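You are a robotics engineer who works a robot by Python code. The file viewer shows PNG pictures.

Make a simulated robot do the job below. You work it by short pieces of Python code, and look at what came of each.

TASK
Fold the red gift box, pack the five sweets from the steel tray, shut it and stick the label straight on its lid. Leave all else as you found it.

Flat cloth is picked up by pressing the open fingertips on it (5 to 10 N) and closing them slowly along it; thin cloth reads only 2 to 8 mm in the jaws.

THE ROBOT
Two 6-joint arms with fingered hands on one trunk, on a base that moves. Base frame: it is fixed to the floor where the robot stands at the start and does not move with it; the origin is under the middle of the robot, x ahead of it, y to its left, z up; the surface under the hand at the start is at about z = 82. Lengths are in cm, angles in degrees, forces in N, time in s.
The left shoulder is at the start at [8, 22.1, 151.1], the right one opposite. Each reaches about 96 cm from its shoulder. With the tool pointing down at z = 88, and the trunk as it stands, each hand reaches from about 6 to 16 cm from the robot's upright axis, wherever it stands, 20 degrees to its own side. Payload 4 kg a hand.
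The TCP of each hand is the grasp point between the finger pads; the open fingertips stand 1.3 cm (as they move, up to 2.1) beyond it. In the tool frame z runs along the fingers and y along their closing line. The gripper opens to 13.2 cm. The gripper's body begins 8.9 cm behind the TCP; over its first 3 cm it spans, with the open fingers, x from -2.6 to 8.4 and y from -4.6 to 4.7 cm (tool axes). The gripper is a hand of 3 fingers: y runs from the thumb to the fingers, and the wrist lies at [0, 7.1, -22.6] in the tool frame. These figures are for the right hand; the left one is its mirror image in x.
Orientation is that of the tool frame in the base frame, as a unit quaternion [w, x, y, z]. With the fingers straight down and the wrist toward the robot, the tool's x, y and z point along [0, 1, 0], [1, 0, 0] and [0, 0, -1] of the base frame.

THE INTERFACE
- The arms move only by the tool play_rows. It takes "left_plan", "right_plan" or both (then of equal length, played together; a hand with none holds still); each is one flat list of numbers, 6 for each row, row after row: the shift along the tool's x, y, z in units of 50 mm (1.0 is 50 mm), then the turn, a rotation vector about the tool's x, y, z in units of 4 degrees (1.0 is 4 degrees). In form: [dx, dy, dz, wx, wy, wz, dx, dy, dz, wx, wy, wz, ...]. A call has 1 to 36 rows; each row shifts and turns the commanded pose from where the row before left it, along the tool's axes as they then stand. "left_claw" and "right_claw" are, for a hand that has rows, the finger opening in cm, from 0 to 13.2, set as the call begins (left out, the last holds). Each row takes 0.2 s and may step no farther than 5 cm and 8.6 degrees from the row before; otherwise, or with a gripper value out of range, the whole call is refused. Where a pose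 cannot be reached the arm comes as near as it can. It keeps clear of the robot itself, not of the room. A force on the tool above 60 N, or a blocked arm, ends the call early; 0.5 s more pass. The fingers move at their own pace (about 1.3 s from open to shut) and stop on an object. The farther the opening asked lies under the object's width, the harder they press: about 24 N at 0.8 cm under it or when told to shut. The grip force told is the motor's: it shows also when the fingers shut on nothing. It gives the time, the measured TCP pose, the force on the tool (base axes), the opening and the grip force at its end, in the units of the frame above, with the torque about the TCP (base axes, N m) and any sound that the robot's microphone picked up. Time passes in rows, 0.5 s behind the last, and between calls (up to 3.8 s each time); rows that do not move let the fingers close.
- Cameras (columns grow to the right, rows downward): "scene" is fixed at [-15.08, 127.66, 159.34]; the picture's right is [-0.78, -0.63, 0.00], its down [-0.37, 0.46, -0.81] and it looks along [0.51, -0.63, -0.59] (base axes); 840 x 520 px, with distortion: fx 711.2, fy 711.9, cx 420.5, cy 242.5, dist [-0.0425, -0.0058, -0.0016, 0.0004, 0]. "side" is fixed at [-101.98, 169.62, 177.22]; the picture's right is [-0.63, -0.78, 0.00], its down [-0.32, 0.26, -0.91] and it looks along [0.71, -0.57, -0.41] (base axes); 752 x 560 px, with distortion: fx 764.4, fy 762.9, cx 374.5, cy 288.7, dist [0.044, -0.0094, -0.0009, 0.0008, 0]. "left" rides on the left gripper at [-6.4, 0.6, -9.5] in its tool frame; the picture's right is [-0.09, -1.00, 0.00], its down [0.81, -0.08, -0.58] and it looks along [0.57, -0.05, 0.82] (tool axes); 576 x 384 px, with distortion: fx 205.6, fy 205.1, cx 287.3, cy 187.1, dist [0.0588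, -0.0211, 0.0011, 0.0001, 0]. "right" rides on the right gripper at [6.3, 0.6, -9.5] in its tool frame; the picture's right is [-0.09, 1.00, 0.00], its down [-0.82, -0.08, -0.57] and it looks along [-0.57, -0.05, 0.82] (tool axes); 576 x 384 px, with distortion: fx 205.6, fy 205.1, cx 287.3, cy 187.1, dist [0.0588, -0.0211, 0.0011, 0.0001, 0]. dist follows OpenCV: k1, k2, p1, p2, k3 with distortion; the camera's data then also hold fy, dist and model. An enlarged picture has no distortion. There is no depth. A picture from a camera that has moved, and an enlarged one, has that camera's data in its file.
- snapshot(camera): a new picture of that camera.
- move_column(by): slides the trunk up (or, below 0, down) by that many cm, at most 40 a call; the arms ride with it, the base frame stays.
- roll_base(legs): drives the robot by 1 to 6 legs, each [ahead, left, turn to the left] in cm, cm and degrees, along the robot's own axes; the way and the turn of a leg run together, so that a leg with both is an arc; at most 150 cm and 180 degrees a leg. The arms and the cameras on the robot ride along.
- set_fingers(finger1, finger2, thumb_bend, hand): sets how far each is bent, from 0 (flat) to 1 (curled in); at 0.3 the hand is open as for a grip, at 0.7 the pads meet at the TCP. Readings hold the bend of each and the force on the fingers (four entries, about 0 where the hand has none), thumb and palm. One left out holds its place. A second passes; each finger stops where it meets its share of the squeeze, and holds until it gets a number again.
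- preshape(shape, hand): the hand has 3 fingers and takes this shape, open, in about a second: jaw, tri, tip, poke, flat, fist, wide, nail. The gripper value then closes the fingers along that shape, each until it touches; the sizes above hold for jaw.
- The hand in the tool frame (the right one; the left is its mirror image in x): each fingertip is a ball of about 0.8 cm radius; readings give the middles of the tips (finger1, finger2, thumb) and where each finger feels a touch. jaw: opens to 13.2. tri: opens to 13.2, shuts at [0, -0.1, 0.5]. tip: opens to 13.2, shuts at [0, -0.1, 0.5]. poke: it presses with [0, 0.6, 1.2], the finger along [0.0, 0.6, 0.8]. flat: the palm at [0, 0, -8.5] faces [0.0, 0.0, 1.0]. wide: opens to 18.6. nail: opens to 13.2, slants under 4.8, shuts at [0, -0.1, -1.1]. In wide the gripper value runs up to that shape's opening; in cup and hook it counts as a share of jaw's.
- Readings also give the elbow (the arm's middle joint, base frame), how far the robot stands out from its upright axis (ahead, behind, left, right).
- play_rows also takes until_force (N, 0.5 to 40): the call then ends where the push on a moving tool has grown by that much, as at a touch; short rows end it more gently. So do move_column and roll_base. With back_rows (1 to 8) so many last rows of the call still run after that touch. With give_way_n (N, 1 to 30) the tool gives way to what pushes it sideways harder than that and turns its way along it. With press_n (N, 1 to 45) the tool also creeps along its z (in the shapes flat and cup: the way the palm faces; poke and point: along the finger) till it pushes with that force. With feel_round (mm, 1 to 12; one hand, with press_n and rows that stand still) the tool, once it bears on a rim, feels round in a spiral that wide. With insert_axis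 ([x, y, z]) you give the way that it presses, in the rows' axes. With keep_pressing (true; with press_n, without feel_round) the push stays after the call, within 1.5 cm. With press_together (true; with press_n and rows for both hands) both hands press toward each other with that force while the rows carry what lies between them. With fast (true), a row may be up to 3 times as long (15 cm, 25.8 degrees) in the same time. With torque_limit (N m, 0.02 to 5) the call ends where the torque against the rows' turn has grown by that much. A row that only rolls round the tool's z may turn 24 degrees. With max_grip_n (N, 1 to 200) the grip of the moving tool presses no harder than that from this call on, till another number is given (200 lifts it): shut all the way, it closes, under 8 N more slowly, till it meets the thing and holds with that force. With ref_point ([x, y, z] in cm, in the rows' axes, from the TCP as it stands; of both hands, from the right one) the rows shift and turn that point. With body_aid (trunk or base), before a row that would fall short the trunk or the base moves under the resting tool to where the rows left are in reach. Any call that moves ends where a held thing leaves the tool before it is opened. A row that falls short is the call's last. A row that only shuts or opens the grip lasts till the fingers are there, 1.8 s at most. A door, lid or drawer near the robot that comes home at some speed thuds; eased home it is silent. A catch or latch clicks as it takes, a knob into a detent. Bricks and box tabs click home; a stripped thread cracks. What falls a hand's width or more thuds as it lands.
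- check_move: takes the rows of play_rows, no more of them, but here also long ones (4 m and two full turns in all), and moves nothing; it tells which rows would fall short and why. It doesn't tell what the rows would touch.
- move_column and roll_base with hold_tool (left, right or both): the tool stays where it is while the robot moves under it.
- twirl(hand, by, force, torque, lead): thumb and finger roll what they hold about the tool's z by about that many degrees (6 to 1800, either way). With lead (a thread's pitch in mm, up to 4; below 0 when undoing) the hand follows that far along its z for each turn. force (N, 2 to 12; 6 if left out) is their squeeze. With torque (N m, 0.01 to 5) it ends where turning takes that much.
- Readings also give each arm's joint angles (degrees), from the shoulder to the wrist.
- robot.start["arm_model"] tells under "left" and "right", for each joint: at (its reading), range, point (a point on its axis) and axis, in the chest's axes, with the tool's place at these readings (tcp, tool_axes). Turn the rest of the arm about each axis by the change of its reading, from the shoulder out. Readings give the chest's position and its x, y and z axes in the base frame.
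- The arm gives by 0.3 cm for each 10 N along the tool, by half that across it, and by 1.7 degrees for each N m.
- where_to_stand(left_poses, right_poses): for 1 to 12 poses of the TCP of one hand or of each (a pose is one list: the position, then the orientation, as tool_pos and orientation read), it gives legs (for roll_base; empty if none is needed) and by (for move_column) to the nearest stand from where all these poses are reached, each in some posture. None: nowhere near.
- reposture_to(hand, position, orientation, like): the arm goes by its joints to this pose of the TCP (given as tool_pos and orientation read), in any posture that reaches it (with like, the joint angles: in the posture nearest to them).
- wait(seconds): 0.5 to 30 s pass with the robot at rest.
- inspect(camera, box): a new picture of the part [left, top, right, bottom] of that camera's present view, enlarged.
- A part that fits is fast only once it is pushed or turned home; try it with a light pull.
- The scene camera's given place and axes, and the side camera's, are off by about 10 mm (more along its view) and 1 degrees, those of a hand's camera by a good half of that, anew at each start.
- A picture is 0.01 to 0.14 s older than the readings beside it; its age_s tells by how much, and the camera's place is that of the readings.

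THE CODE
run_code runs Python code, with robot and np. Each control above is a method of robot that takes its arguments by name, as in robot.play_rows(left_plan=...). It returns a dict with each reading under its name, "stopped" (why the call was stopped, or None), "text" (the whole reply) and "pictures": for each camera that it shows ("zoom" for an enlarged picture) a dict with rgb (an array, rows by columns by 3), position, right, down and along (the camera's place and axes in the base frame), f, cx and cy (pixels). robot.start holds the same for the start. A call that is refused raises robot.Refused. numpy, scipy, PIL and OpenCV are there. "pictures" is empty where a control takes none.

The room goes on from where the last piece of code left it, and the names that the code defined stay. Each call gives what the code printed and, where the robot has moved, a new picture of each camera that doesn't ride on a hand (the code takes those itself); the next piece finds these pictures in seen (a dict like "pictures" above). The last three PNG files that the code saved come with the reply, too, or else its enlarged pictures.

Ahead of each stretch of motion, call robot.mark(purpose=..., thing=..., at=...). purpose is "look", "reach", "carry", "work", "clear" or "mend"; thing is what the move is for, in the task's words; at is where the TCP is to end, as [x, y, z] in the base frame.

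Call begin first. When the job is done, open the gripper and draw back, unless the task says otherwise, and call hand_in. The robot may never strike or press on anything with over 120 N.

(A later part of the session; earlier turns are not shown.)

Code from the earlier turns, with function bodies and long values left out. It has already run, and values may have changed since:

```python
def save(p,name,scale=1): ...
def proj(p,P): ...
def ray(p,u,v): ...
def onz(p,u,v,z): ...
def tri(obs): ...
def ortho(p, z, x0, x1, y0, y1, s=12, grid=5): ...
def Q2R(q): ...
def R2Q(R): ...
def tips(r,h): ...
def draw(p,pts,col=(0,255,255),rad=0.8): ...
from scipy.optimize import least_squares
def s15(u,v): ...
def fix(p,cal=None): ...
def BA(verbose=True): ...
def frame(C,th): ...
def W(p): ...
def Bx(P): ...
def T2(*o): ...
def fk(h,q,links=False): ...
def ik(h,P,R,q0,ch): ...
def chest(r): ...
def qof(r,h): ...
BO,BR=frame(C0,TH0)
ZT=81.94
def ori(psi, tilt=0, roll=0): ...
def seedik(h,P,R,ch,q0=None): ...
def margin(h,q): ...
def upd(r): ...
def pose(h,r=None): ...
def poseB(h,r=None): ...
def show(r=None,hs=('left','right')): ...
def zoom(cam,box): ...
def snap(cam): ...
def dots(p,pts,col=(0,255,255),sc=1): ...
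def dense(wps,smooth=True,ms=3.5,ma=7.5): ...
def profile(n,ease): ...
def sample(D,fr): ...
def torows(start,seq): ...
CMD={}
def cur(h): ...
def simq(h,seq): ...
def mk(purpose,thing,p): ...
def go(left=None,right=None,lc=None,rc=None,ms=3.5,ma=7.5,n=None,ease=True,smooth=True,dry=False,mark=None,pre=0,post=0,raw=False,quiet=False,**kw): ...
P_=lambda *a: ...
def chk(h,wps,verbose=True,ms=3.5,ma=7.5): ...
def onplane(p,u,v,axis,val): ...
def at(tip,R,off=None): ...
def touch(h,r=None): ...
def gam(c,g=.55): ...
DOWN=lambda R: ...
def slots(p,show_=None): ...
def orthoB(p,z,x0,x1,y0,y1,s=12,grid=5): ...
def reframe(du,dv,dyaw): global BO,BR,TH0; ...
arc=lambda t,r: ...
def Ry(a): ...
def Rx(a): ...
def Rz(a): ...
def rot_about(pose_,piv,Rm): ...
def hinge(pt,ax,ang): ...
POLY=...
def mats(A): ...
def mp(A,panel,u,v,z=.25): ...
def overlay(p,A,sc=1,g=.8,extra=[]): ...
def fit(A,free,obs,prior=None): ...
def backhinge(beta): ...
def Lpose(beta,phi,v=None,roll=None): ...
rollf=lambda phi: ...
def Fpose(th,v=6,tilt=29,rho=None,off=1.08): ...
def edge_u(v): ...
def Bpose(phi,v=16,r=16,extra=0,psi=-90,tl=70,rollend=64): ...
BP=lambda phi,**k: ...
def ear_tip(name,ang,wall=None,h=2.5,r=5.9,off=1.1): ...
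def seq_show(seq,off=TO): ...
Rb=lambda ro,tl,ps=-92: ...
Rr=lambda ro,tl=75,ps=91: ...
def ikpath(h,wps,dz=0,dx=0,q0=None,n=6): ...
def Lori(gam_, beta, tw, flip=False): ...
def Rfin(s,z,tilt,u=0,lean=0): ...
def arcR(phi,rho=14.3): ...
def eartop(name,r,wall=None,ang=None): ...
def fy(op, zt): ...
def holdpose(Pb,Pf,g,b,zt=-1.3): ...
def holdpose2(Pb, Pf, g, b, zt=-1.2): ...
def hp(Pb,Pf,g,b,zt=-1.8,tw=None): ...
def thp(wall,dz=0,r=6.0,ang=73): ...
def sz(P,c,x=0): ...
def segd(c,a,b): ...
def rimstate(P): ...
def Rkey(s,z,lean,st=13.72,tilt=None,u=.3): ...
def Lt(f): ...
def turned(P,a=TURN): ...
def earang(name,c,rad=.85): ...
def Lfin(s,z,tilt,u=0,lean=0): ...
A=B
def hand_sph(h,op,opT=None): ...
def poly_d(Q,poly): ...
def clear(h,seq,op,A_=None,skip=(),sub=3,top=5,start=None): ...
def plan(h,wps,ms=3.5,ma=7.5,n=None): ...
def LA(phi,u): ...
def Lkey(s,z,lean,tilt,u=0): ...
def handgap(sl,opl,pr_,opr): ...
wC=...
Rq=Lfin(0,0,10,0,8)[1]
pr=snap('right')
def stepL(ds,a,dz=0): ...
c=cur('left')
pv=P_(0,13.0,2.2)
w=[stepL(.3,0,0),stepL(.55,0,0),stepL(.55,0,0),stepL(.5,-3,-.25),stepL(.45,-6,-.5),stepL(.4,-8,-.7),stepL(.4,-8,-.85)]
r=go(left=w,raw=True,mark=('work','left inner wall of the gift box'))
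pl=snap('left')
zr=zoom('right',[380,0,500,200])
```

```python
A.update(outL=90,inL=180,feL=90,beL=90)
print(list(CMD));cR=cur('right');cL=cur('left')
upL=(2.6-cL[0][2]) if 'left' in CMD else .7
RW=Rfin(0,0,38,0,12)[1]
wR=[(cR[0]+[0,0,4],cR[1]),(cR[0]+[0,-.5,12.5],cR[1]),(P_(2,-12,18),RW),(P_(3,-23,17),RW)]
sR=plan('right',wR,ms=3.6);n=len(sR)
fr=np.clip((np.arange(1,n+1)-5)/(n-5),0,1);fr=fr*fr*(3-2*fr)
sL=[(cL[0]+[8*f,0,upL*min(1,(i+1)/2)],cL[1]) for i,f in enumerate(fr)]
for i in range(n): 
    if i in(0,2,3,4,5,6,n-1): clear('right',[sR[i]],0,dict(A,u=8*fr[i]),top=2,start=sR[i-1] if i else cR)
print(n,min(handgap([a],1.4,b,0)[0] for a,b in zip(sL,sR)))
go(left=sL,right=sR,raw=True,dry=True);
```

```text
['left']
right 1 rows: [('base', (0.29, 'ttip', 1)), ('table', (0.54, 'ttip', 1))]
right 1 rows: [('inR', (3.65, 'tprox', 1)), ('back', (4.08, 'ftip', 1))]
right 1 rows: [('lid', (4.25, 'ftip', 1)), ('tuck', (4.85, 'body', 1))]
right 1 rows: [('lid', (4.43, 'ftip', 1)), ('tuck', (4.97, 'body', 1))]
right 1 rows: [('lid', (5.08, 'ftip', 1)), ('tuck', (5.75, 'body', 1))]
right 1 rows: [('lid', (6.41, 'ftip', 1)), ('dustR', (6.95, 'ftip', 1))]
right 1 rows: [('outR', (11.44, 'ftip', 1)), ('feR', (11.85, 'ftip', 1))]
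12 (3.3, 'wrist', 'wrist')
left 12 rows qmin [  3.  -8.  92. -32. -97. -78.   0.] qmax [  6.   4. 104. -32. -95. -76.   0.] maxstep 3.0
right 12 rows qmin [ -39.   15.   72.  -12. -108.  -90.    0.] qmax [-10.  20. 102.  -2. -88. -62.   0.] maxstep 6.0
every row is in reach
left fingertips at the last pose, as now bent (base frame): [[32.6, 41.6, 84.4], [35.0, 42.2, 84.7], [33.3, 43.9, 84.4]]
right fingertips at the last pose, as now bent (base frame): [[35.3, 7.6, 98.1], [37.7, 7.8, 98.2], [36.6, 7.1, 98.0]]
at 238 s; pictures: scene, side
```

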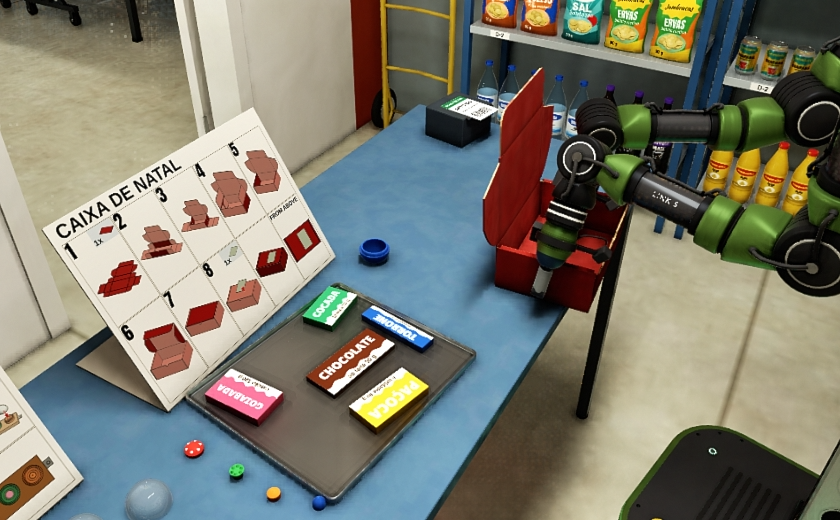

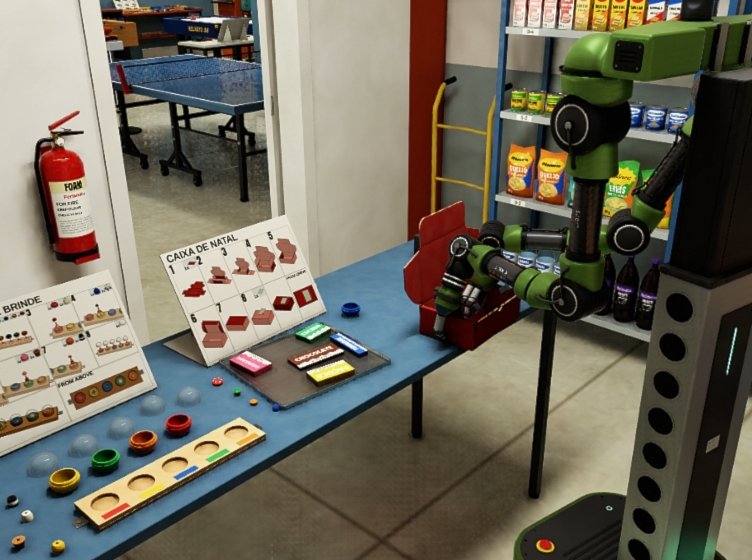

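```python
import inspect as _i
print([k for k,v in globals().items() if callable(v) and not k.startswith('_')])
print('sL',[(np.round(p,2).tolist()) for p,R in sL]); print('sR',[(np.round(p,2).tolist()) for p,R in sR])
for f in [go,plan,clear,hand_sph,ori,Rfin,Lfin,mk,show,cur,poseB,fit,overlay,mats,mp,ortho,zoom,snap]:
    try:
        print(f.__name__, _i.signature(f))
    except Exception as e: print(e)
print(A)
print(POLY)
p=snap('scene'); save(p['rgb'],'a.png') if False else None
```

```text
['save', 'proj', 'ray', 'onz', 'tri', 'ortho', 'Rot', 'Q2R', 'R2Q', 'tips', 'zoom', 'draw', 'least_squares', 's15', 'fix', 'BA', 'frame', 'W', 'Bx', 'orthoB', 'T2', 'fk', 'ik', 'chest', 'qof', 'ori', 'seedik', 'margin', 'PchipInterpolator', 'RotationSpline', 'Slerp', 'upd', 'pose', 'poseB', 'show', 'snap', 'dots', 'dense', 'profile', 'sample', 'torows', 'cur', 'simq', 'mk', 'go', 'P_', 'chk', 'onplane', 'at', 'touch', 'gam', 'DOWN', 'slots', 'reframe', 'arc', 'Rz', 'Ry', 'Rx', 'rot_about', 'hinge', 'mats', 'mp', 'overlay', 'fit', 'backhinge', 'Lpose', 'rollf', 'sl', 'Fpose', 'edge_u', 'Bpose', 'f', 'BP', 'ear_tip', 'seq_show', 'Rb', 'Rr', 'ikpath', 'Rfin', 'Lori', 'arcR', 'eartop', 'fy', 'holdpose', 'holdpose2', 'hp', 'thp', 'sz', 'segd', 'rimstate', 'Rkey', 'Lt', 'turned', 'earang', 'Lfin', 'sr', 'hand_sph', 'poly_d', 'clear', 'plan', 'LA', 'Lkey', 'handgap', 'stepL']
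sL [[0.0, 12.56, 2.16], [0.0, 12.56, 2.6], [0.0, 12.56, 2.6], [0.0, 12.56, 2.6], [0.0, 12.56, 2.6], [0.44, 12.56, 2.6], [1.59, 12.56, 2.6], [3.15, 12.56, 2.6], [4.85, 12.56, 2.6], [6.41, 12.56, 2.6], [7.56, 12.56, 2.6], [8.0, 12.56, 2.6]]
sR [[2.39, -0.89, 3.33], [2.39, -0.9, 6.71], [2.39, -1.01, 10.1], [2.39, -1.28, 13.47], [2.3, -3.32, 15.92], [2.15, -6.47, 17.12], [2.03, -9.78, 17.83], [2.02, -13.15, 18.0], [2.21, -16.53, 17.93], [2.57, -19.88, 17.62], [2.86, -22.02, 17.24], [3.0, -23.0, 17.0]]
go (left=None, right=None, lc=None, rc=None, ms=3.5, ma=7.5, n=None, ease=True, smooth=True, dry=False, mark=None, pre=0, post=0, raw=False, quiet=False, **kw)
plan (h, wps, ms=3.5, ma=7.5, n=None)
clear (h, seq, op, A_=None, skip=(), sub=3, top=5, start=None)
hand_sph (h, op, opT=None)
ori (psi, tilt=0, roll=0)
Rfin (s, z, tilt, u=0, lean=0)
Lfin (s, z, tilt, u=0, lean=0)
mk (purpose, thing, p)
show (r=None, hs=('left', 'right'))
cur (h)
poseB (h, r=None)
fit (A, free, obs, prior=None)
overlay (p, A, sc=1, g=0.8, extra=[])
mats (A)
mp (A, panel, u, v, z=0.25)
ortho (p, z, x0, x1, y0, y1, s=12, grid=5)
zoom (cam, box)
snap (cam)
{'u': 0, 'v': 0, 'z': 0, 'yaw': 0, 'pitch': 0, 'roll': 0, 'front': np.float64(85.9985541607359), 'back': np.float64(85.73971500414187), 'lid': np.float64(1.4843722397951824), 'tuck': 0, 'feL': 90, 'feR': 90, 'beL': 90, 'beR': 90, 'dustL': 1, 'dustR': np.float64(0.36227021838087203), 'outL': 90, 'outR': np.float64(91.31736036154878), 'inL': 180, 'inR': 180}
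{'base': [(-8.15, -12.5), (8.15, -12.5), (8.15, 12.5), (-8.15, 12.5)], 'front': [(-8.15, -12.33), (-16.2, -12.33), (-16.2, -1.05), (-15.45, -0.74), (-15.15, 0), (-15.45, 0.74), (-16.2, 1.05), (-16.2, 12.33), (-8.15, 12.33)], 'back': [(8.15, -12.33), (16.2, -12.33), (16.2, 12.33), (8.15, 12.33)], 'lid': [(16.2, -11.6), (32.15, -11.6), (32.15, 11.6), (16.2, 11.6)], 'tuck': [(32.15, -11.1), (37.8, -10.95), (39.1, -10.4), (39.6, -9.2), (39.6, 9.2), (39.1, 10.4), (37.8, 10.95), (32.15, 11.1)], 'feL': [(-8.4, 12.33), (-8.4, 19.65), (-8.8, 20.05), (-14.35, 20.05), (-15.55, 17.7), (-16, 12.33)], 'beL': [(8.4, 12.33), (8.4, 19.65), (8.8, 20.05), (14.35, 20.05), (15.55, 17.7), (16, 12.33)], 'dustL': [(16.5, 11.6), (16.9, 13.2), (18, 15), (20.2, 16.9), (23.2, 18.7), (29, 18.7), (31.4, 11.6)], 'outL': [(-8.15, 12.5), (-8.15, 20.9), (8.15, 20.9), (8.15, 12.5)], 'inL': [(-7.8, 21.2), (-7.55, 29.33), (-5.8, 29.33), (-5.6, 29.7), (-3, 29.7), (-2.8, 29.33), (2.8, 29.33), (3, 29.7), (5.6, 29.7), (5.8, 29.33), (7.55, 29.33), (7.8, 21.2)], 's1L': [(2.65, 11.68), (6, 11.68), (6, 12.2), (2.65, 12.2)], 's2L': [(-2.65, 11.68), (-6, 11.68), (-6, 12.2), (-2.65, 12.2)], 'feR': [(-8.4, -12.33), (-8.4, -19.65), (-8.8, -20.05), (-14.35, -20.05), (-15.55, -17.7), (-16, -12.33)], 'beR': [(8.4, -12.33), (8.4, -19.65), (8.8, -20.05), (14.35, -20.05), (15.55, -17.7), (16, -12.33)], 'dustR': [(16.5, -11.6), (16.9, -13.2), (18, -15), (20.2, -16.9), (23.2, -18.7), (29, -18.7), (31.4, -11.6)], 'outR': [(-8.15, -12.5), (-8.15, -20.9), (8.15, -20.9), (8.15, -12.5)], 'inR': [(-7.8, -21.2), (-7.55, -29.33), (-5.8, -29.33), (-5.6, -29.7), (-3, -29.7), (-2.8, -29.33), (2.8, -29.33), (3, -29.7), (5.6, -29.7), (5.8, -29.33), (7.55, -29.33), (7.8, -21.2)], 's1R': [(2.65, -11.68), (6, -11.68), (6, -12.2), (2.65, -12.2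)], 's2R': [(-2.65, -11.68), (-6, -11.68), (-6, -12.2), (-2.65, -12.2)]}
at 238 s; pictures: none, as the robot has not moved
```

```python
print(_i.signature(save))
ps=snap('scene'); pd=snap('side')
from PIL import Image
Image.fromarray(ps['rgb']).resize((1680,1040),Image.LANCZOS).save('scene.png')
Image.fromarray(pd['rgb']).resize((1504,1120),Image.LANCZOS).save('side.png')
show()
print(CMD)
import dis
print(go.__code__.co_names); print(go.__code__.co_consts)
```

```text
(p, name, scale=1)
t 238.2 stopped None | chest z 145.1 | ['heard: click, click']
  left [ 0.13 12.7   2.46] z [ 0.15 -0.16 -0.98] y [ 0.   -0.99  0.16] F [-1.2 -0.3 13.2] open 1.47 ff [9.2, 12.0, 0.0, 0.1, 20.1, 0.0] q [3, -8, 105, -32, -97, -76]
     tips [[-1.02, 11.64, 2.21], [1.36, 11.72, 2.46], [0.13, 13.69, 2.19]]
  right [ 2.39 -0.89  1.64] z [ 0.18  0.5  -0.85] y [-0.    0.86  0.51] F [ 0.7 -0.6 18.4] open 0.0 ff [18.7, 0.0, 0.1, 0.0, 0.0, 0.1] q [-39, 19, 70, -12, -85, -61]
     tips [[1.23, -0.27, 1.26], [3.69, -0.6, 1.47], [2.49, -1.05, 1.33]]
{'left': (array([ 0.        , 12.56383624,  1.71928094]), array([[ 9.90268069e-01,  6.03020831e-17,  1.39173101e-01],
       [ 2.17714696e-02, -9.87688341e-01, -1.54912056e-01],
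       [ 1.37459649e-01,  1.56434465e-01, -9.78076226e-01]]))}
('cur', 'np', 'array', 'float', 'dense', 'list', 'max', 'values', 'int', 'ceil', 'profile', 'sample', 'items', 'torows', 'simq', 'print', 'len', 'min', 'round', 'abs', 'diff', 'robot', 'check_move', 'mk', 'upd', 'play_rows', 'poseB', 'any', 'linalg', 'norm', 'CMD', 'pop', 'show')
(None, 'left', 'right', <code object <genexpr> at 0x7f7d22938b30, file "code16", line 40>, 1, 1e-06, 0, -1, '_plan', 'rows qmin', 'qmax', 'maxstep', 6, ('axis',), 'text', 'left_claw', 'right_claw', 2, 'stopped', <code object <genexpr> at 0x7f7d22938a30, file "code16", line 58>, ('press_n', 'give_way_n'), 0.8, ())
at 238 s; pictures: scene.png, side.png
```

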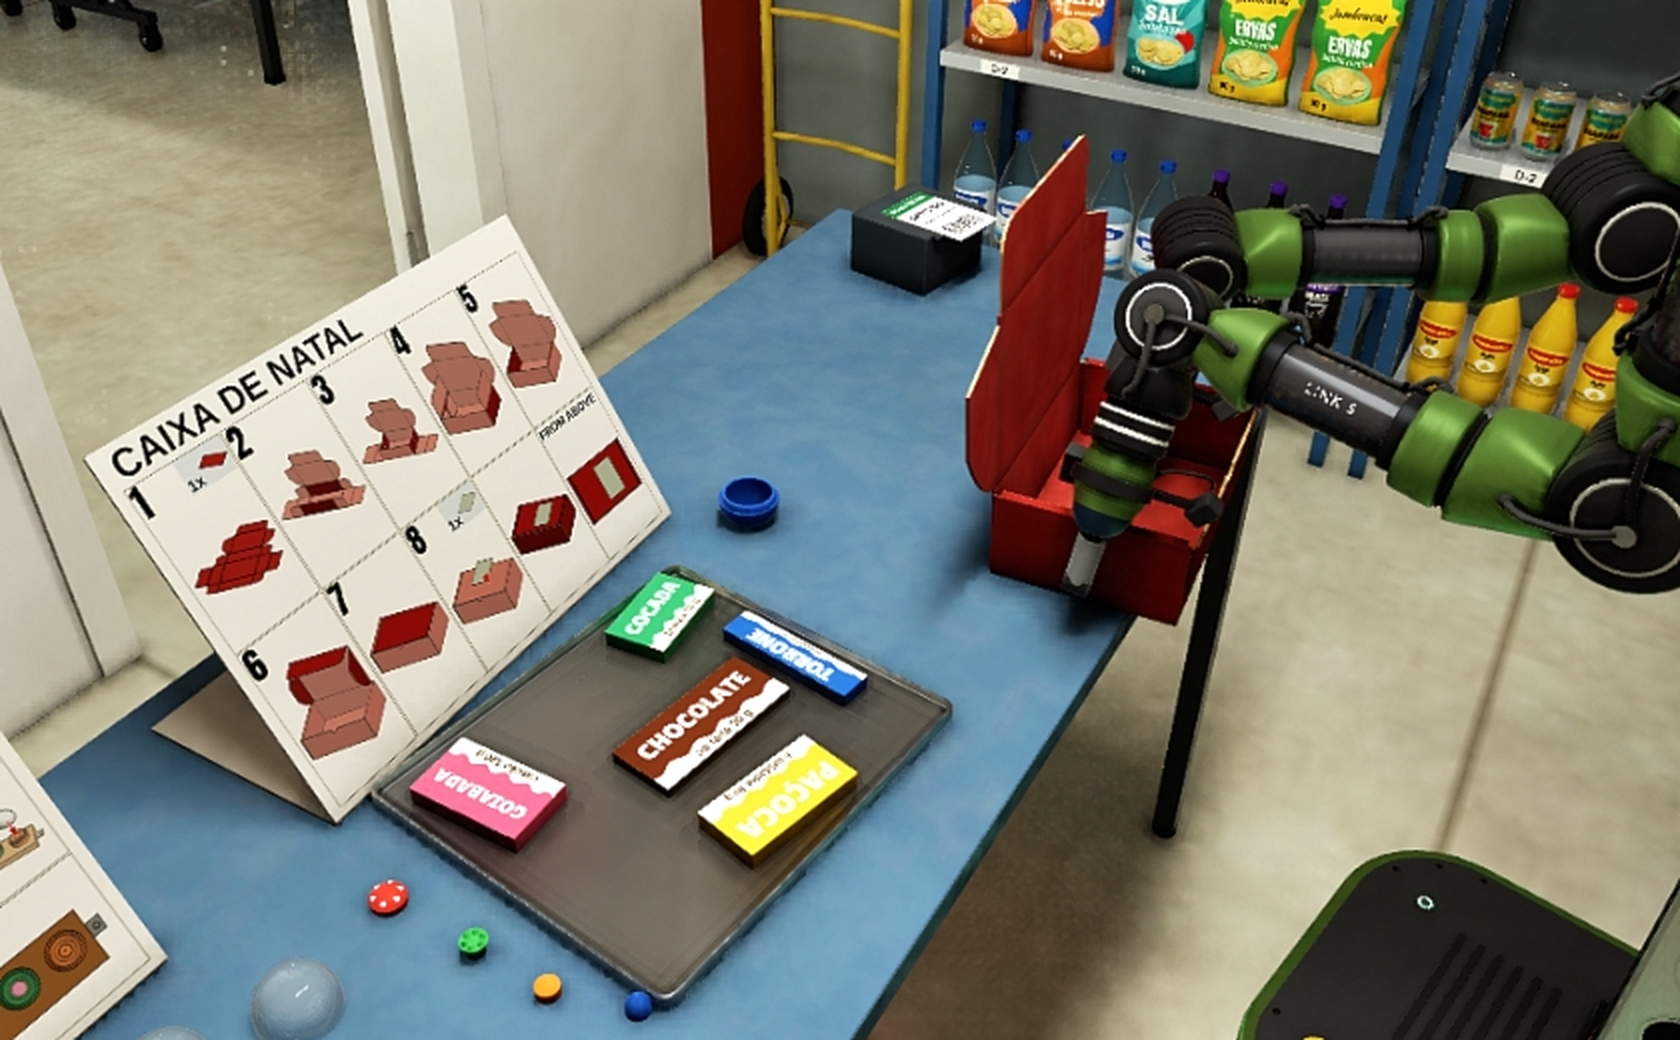

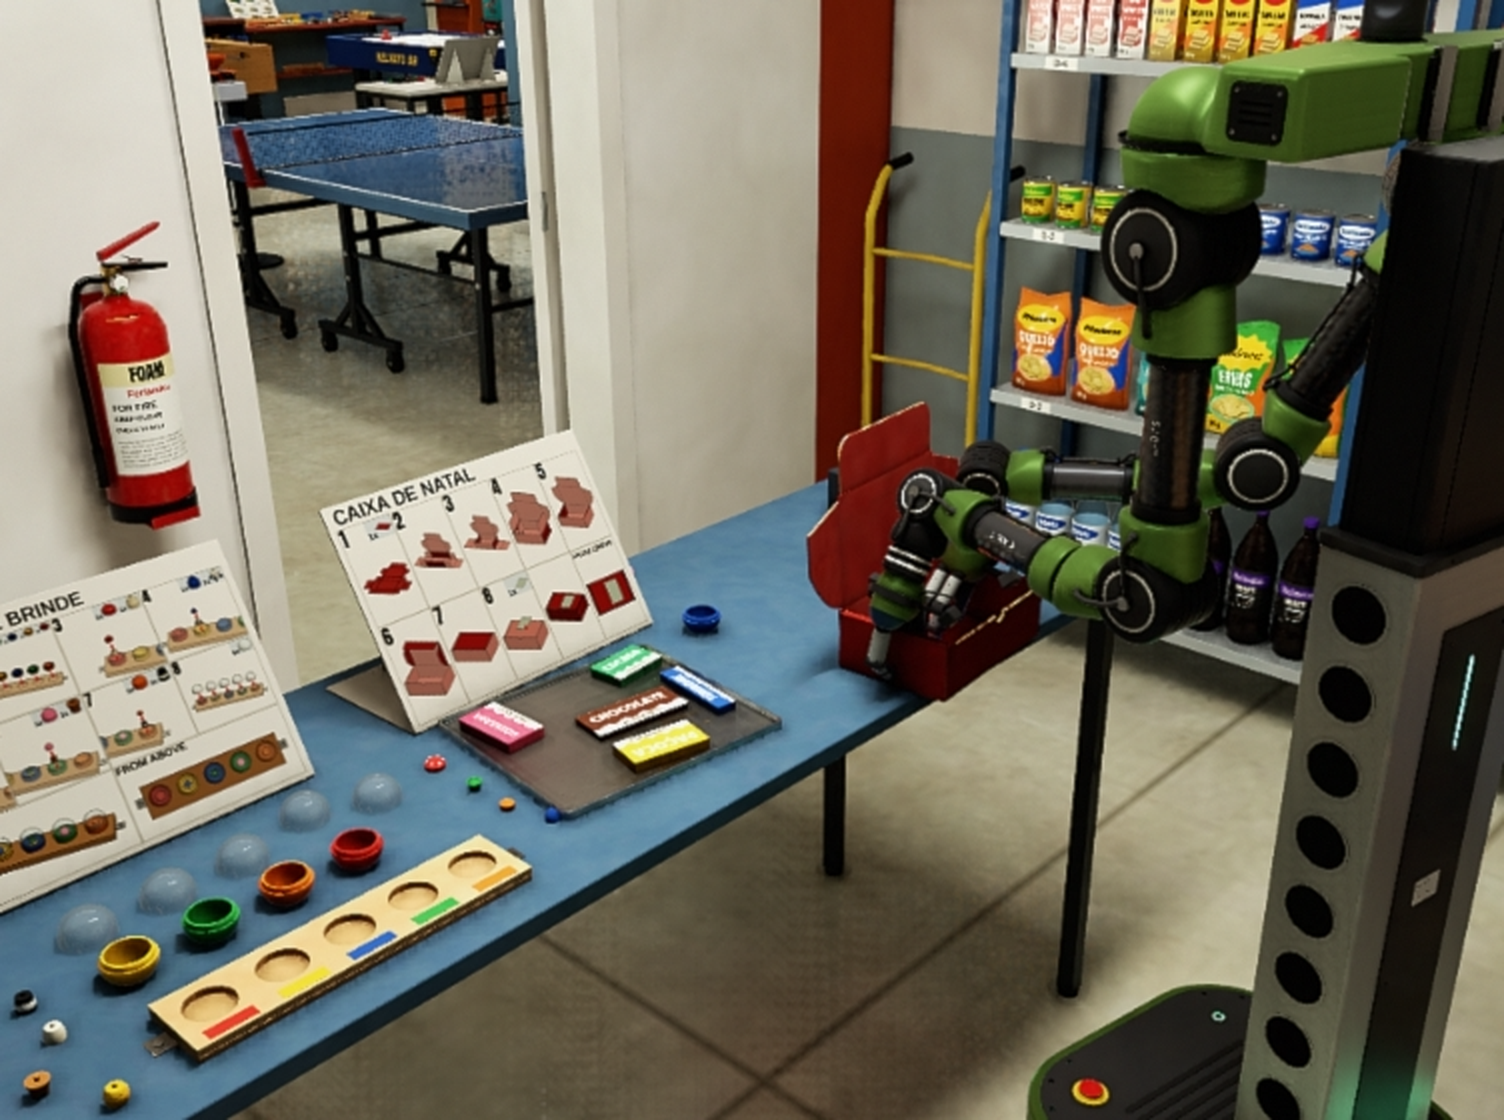

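```python
r=go(left=sL,right=sR,raw=True,mark=('carry','gift box, back from the table edge','left'))
p1=zoom('scene',[440,150,700,370]); p2=zoom('side',[370,185,570,375])
pl=snap('left'); pr=snap('right')
save(p1,'z1.png'); save(p2,'z2.png'); save(pr,'r.png',2)
```

```text
t 241.2 stopped None | chest z 145.01 | []
  left [ 7.94 12.51  2.72] z [ 0.14 -0.15 -0.98] y [ 0.01 -0.99  0.15] F [-1.3 -0.7  2.5] open 1.32 ff [7.5, 11.4, 0.0, 0.0, 18.6, 0.0] q [5, 3, 94, -32, -96, -78]
     tips [[6.79, 11.46, 2.48], [9.21, 11.45, 2.71], [7.94, 13.5, 2.45]]
  right [  2.84 -22.98  16.4 ] z [ 0.2   0.6  -0.78] y [-0.    0.79  0.61] F [-0.9 -0.6  0.5] open 0.0 ff [0.0, 0.0, 0.0, 0.1, 0.0, 0.0] q [-10, 14, 100, -2, -104, -91]
     tips [[1.77, -22.42, 15.94], [4.06, -22.95, 16.22], [2.8, -23.09, 16.41]]
at 241 s; pictures: scene, side, z1.png, z2.png, r.png
```

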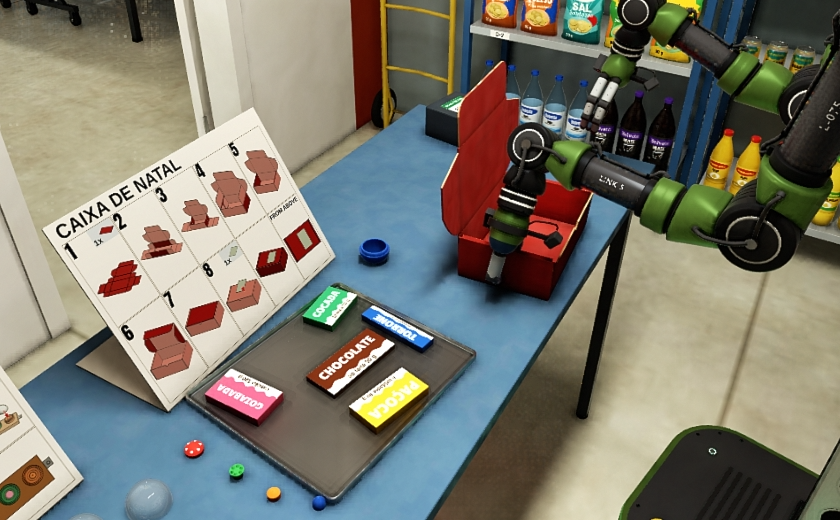

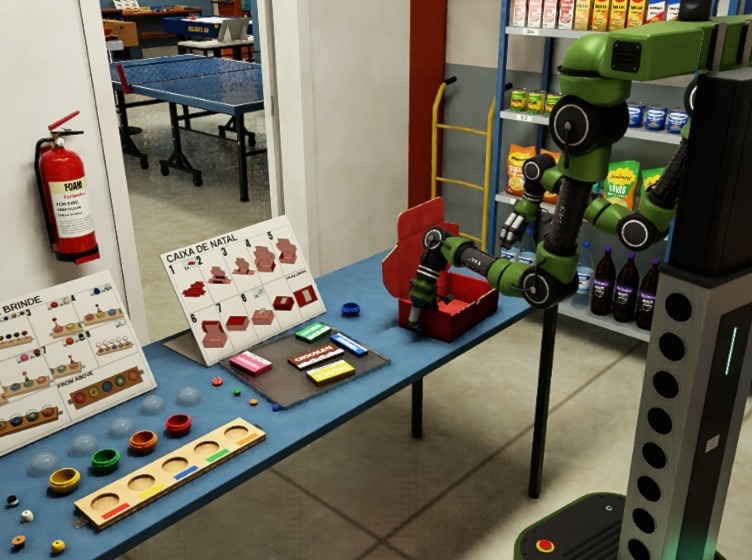

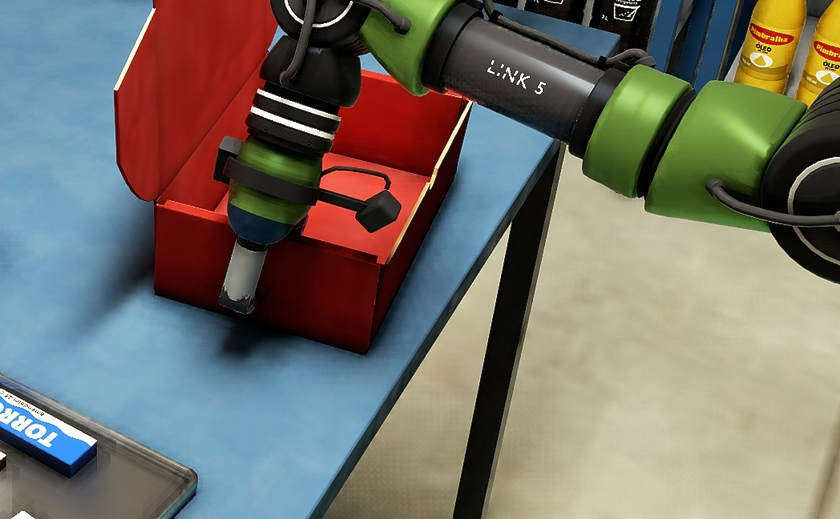

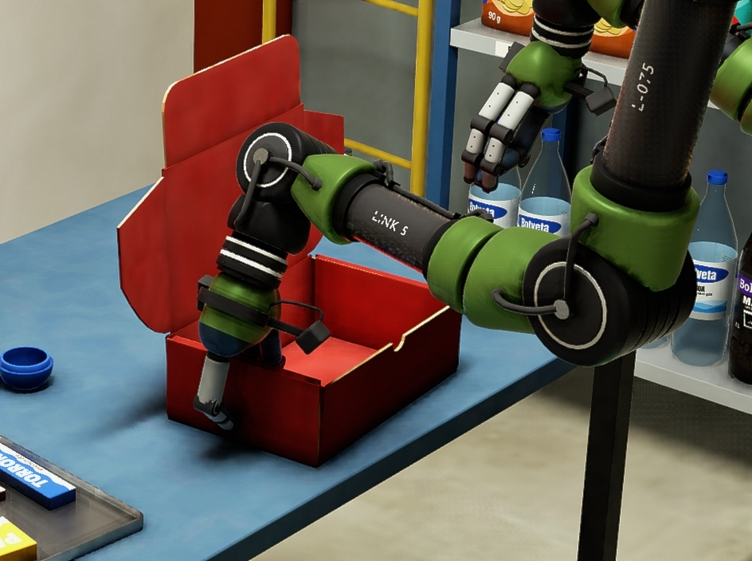

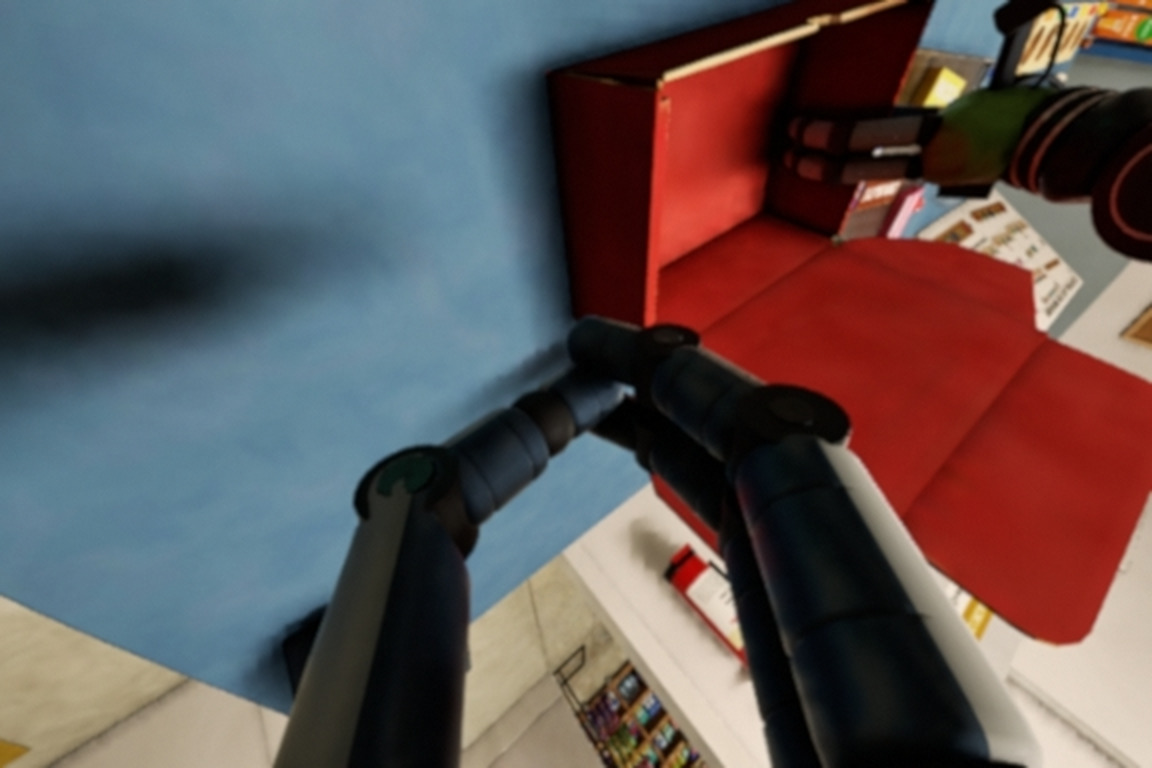

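```python
obs=[(p1,1,155,293,'base',8.15,12.5),(p1,1,367,353,'base',-8.15,12.5),(p2,1,167,420,'base',8.15,12.5),(p2,1,318,466,'base',-8.15,12.5),(p2,1,459,370,'base',-8.15,-12.5),(pr,2,549,74,'base',-8.15,-12.5)]
A1=dict(A); A1['u']=7; A1['yaw']=-5
res=fit(A1,['u','v','yaw'],obs)
print(res)
pz=zoom('right',[360,0,460,130]); save(pz,'rz.png')
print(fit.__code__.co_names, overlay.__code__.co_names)
```

```text
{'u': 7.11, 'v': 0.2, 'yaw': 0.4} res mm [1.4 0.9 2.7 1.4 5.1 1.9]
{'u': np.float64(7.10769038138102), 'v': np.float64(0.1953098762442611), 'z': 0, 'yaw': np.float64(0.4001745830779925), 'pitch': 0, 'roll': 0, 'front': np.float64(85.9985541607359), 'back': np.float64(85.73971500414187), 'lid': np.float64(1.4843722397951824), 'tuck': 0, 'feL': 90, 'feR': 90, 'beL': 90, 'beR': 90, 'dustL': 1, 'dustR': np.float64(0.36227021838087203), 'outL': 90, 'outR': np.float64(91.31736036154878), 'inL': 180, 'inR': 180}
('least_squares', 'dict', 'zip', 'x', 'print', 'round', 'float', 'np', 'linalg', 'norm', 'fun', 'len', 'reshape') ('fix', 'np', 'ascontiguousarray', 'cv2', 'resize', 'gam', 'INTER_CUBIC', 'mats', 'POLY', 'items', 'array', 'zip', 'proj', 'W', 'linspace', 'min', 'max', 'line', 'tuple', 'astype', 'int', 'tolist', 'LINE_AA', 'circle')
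at 241 s; pictures: rz.png
```

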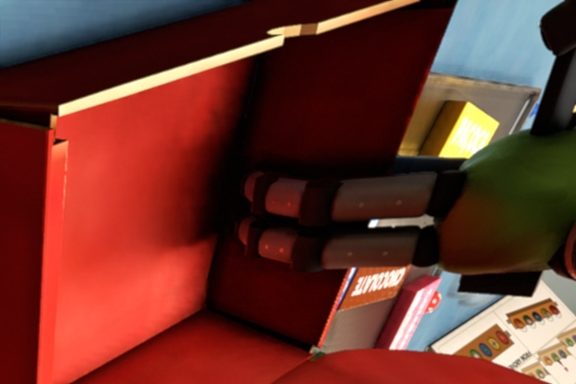

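```python
reframe(7.11,0.2,0.4); CMD.clear(); print(BO,BA)
t1=zoom('scene',[285,275,445,374]); t2=zoom('scene',[290,345,450,444]); t3=zoom('scene',[175,350,315,437])
save(t1,'t1.png',2); save(t2,'t2.png',2); save(t3,'t3.png',2)
print(t1['rgb'].shape,t2['rgb'].shape,t3['rgb'].shape)
```

```text
[35.44775573 30.62801184 81.94      ] <function BA at 0x7f7d22d97880>
(519, 840, 3) (519, 840, 3) (519, 840, 3)
at 241 s; pictures: t1.png, t2.png, t3.png
```

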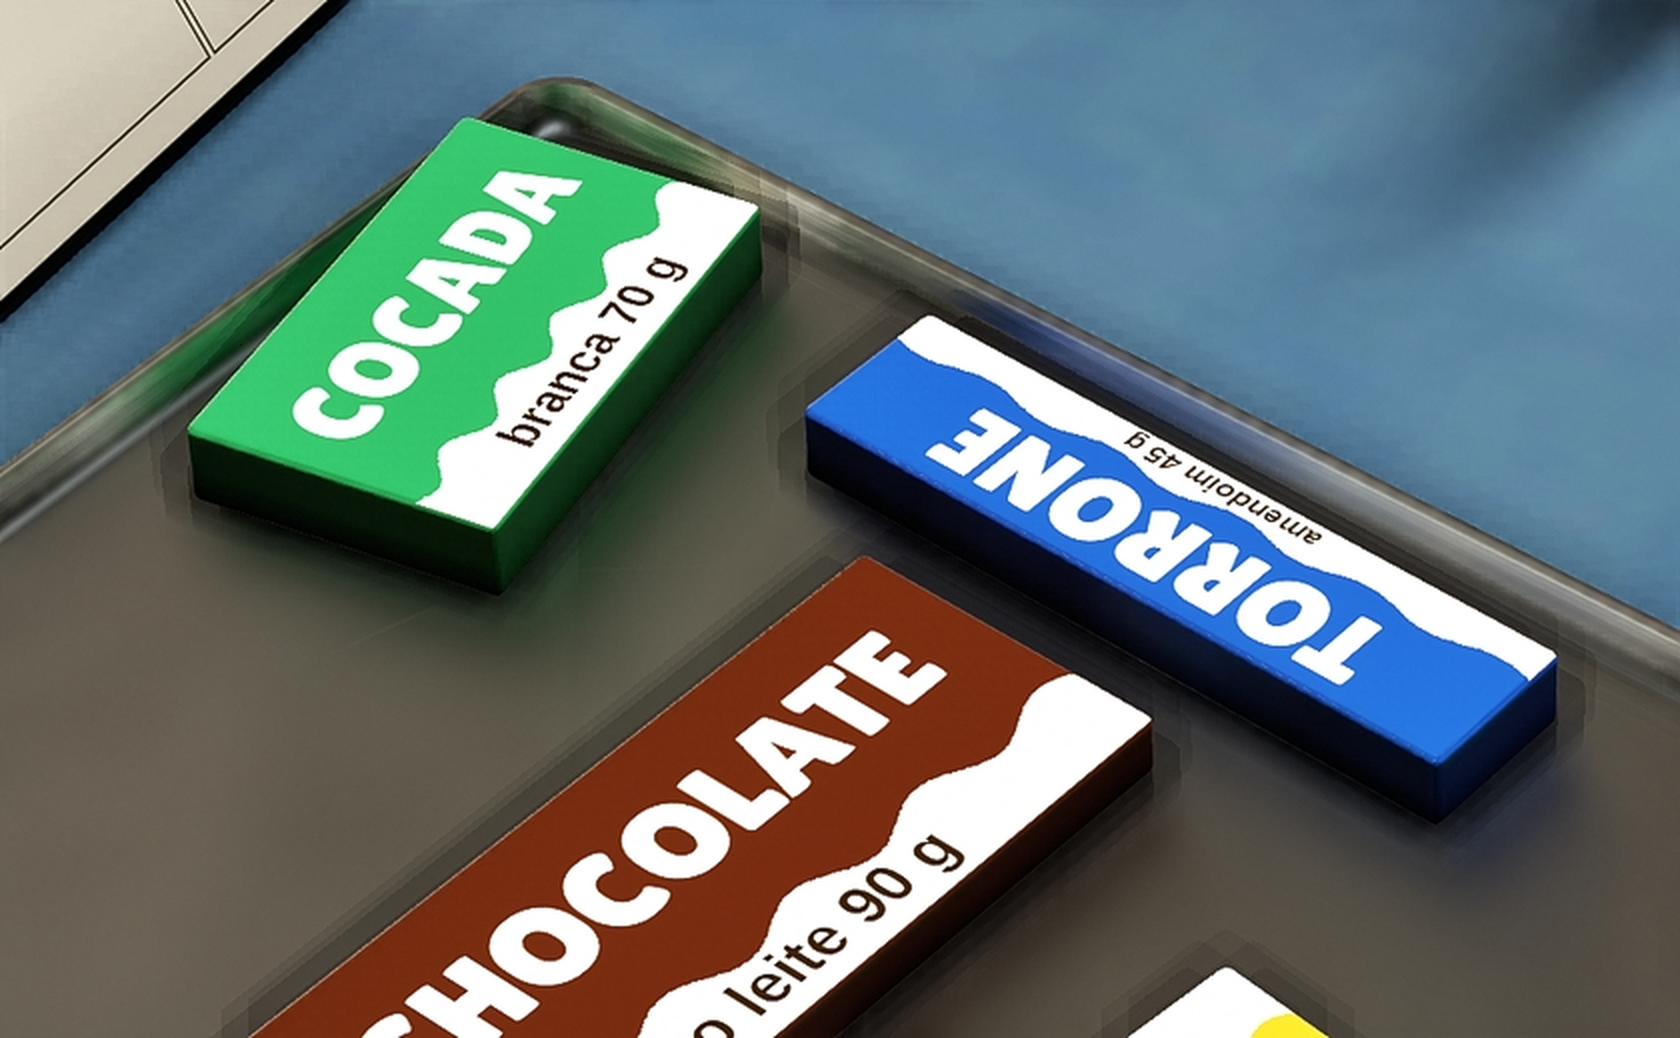

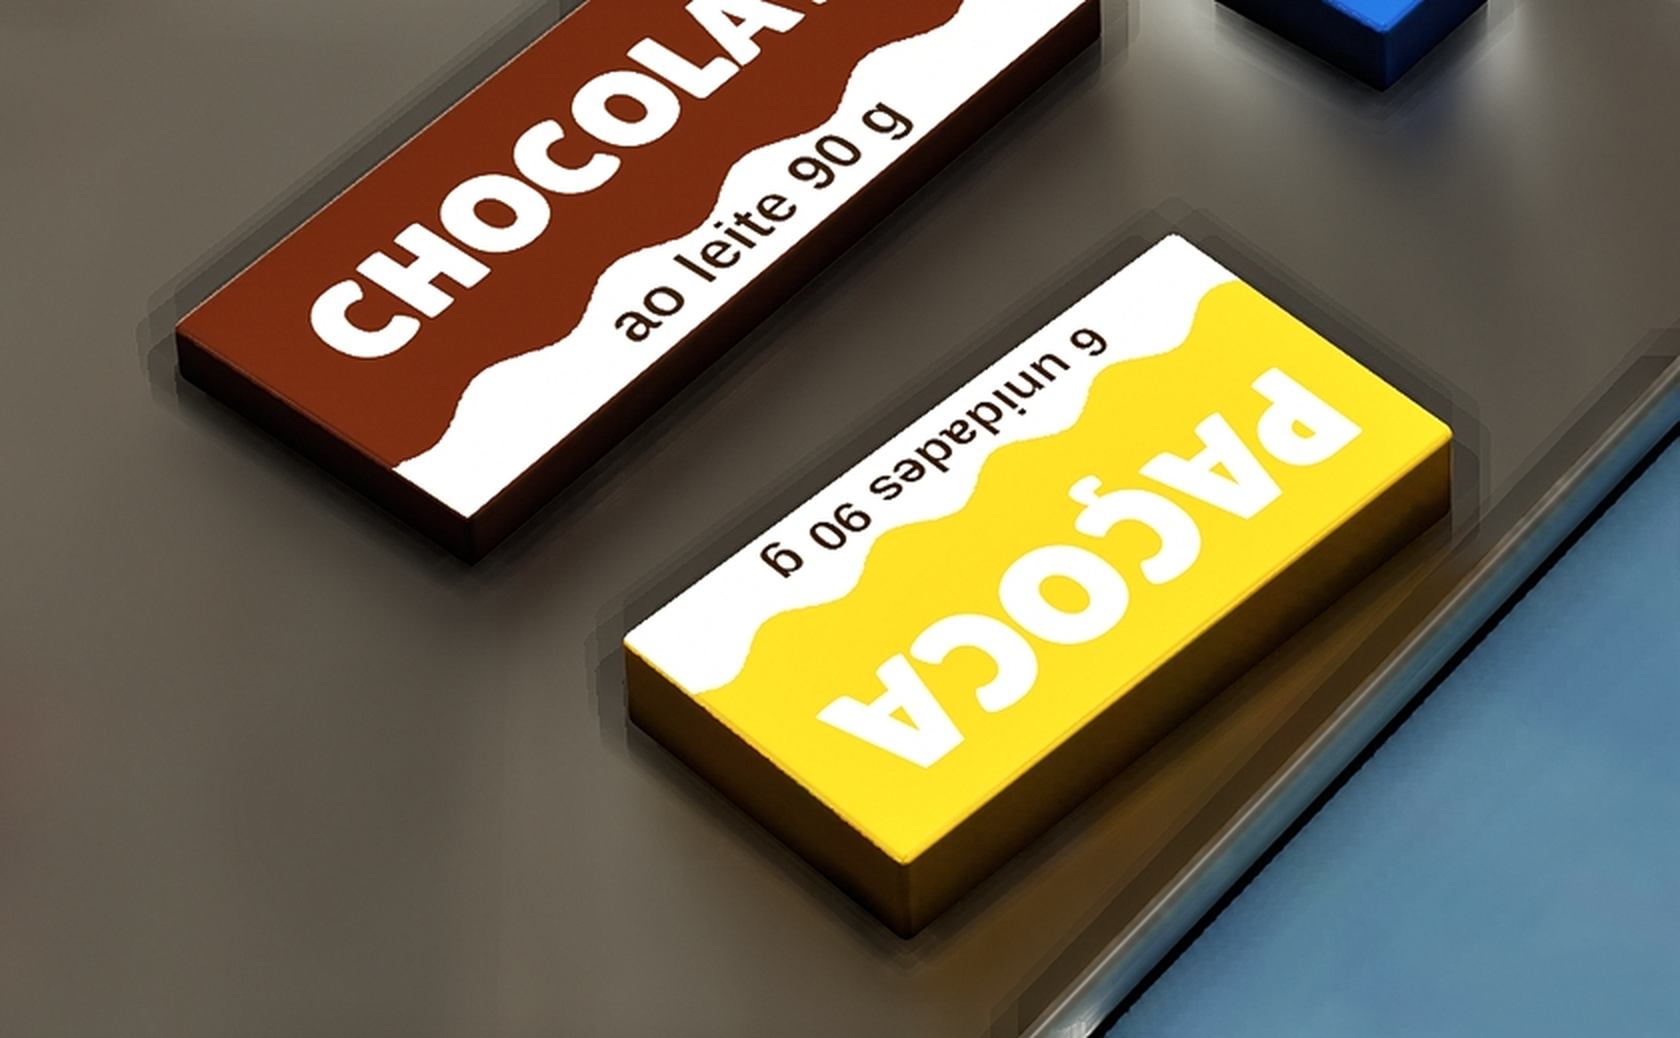

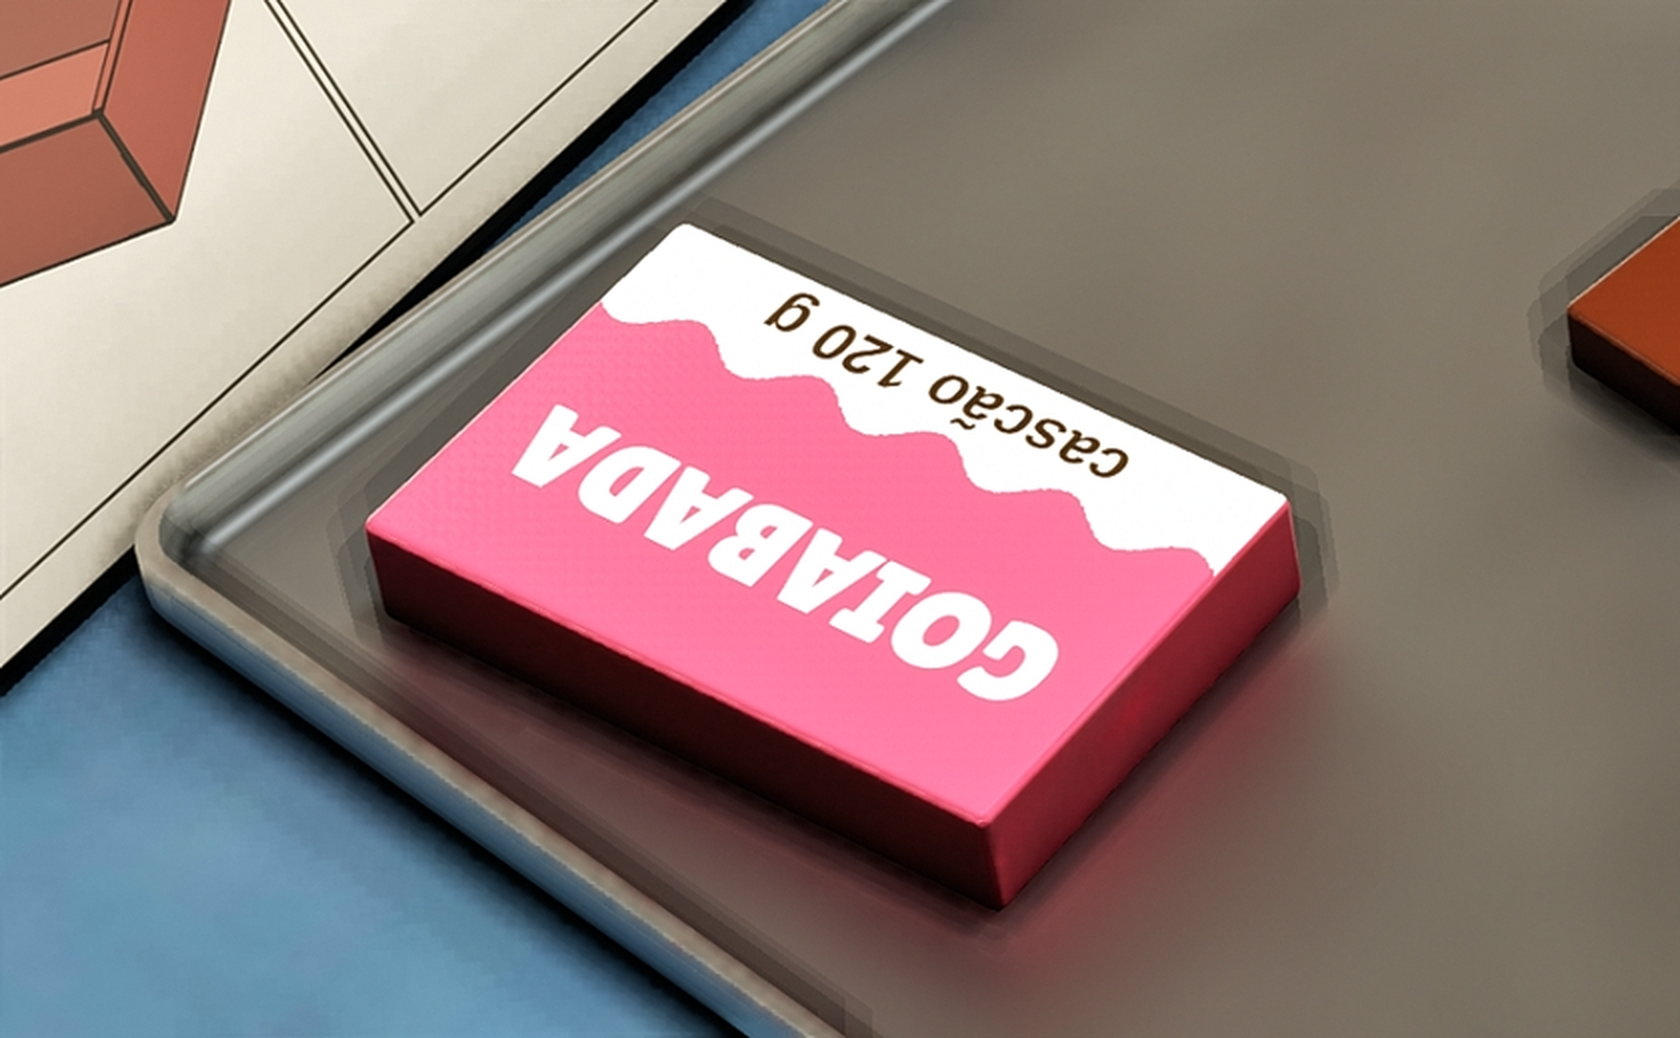

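```python
import cv2
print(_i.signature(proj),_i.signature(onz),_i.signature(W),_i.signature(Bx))
ZF=ZT+0.18
def cub(x):
    cx,cy,a,L,Wd,H=x; c,s=np.cos(np.radians(a)),np.sin(np.radians(a))
    P=[]
    for z in (ZF+H,ZF):
        for sx,sy in ((1,-1),(-1,-1),(-1,1),(1,1)):
            P.append([cx+c*sx*L/2-s*sy*Wd/2, cy+s*sx*L/2+c*sy*Wd/2, z])
    return np.array(P)
O={'cocada':[(t1,0,468,115),(t1,1,762,207),(t1,2,497,531),(t1,3,186,430),(t1,5,763,270),(t1,6,500,597),(t1,7,195,496)],
'torrone':[(t1,0,929,313),(t1,1,1559,655),(t1,2,1440,762),(t1,3,804,410),(t1,5,1558,720),(t1,6,1438,825),(t1,7,807,474)],
'choc':[(t1,0,864,554),(t1,1,1154,718),(t1,5,1153,765),(t2,2,471,518),(t2,3,175,328),(t2,6,473,567),(t2,7,178,375)],
'pacoca':[(t2,0,1175,232),(t2,1,1454,432),(t2,2,905,865),(t2,3,622,640),(t2,5,1451,512),(t2,6,907,941),(t2,7,629,722)],
'goia':[(t3,0,683,221),(t3,1,1290,497),(t3,2,986,826),(t3,3,363,526),(t3,5,1301,588),(t3,6,1002,910),(t3,7,385,615)]}
SW={}
for k,ob in O.items():
    f_=lambda x: np.concatenate([np.array(proj(fix(p),cub(x)[i])).ravel()-np.array([(px+.5)/2-.5,(py+.5)/2-.5]) for p,i,px,py in ob])
    c0=np.mean([onz(fix(p),px/2,py/2,ZF+1.5) for p,i,px,py in ob[:4]],0)
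    s_=least_squares(f_,[c0[0],c0[1],0,6,6,2]); SW[k]=s_.x
    print(k,np.round(s_.x,2),np.round(np.abs(s_.fun).max(),2))
def ovl(p,sc=2,SWx=None,extra=[]):
    im=cv2.resize(np.ascontiguousarray(p['rgb']),None,fx=sc,fy=sc,interpolation=cv2.INTER_CUBIC)
    pf=fix(p)
    for k,x in (SWx or SW).items():
        P=cub(x); q=np.array([(np.array(proj(pf,a)).ravel()+.5)*sc-.5 for a in P])
        for i,j in [(0,1),(1,2),(2,3),(3,0),(0,4),(1,5),(2,6),(3,7),(4,5),(5,6),(6,7),(7,4)]:
            if np.all(np.abs(q[[i,j]])<1e4): cv2.line(im,tuple(q[i].round().astype(int).tolist()),tuple(q[j].round().astype(int).tolist()),(0,255,255),1,cv2.LINE_AA)
    for a in extra:
        q=(np.array(proj(pf,np.array(a,float))).ravel()+.5)*sc-.5
        cv2.circle(im,tuple(q.round().astype(int).tolist()),4,(255,0,255),1,cv2.LINE_AA)
    return im
s1=zoom('side',[210,305,400,425])
Image.fromarray(ovl(s1)).save('s1.png')
t4=zoom('scene',[170,270,490,510])
Image.fromarray(np.asarray(ortho(fix(t4),ZT+1.3,20,62,52,98,22,5))).save('o.png')
```

```text
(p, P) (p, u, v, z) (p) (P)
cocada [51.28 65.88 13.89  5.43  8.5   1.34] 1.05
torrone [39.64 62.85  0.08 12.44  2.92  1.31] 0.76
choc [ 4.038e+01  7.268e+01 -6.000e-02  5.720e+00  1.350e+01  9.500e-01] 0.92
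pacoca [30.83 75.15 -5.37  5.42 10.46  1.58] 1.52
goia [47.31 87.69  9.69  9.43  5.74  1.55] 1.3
at 241 s; pictures: s1.png, o.png
```

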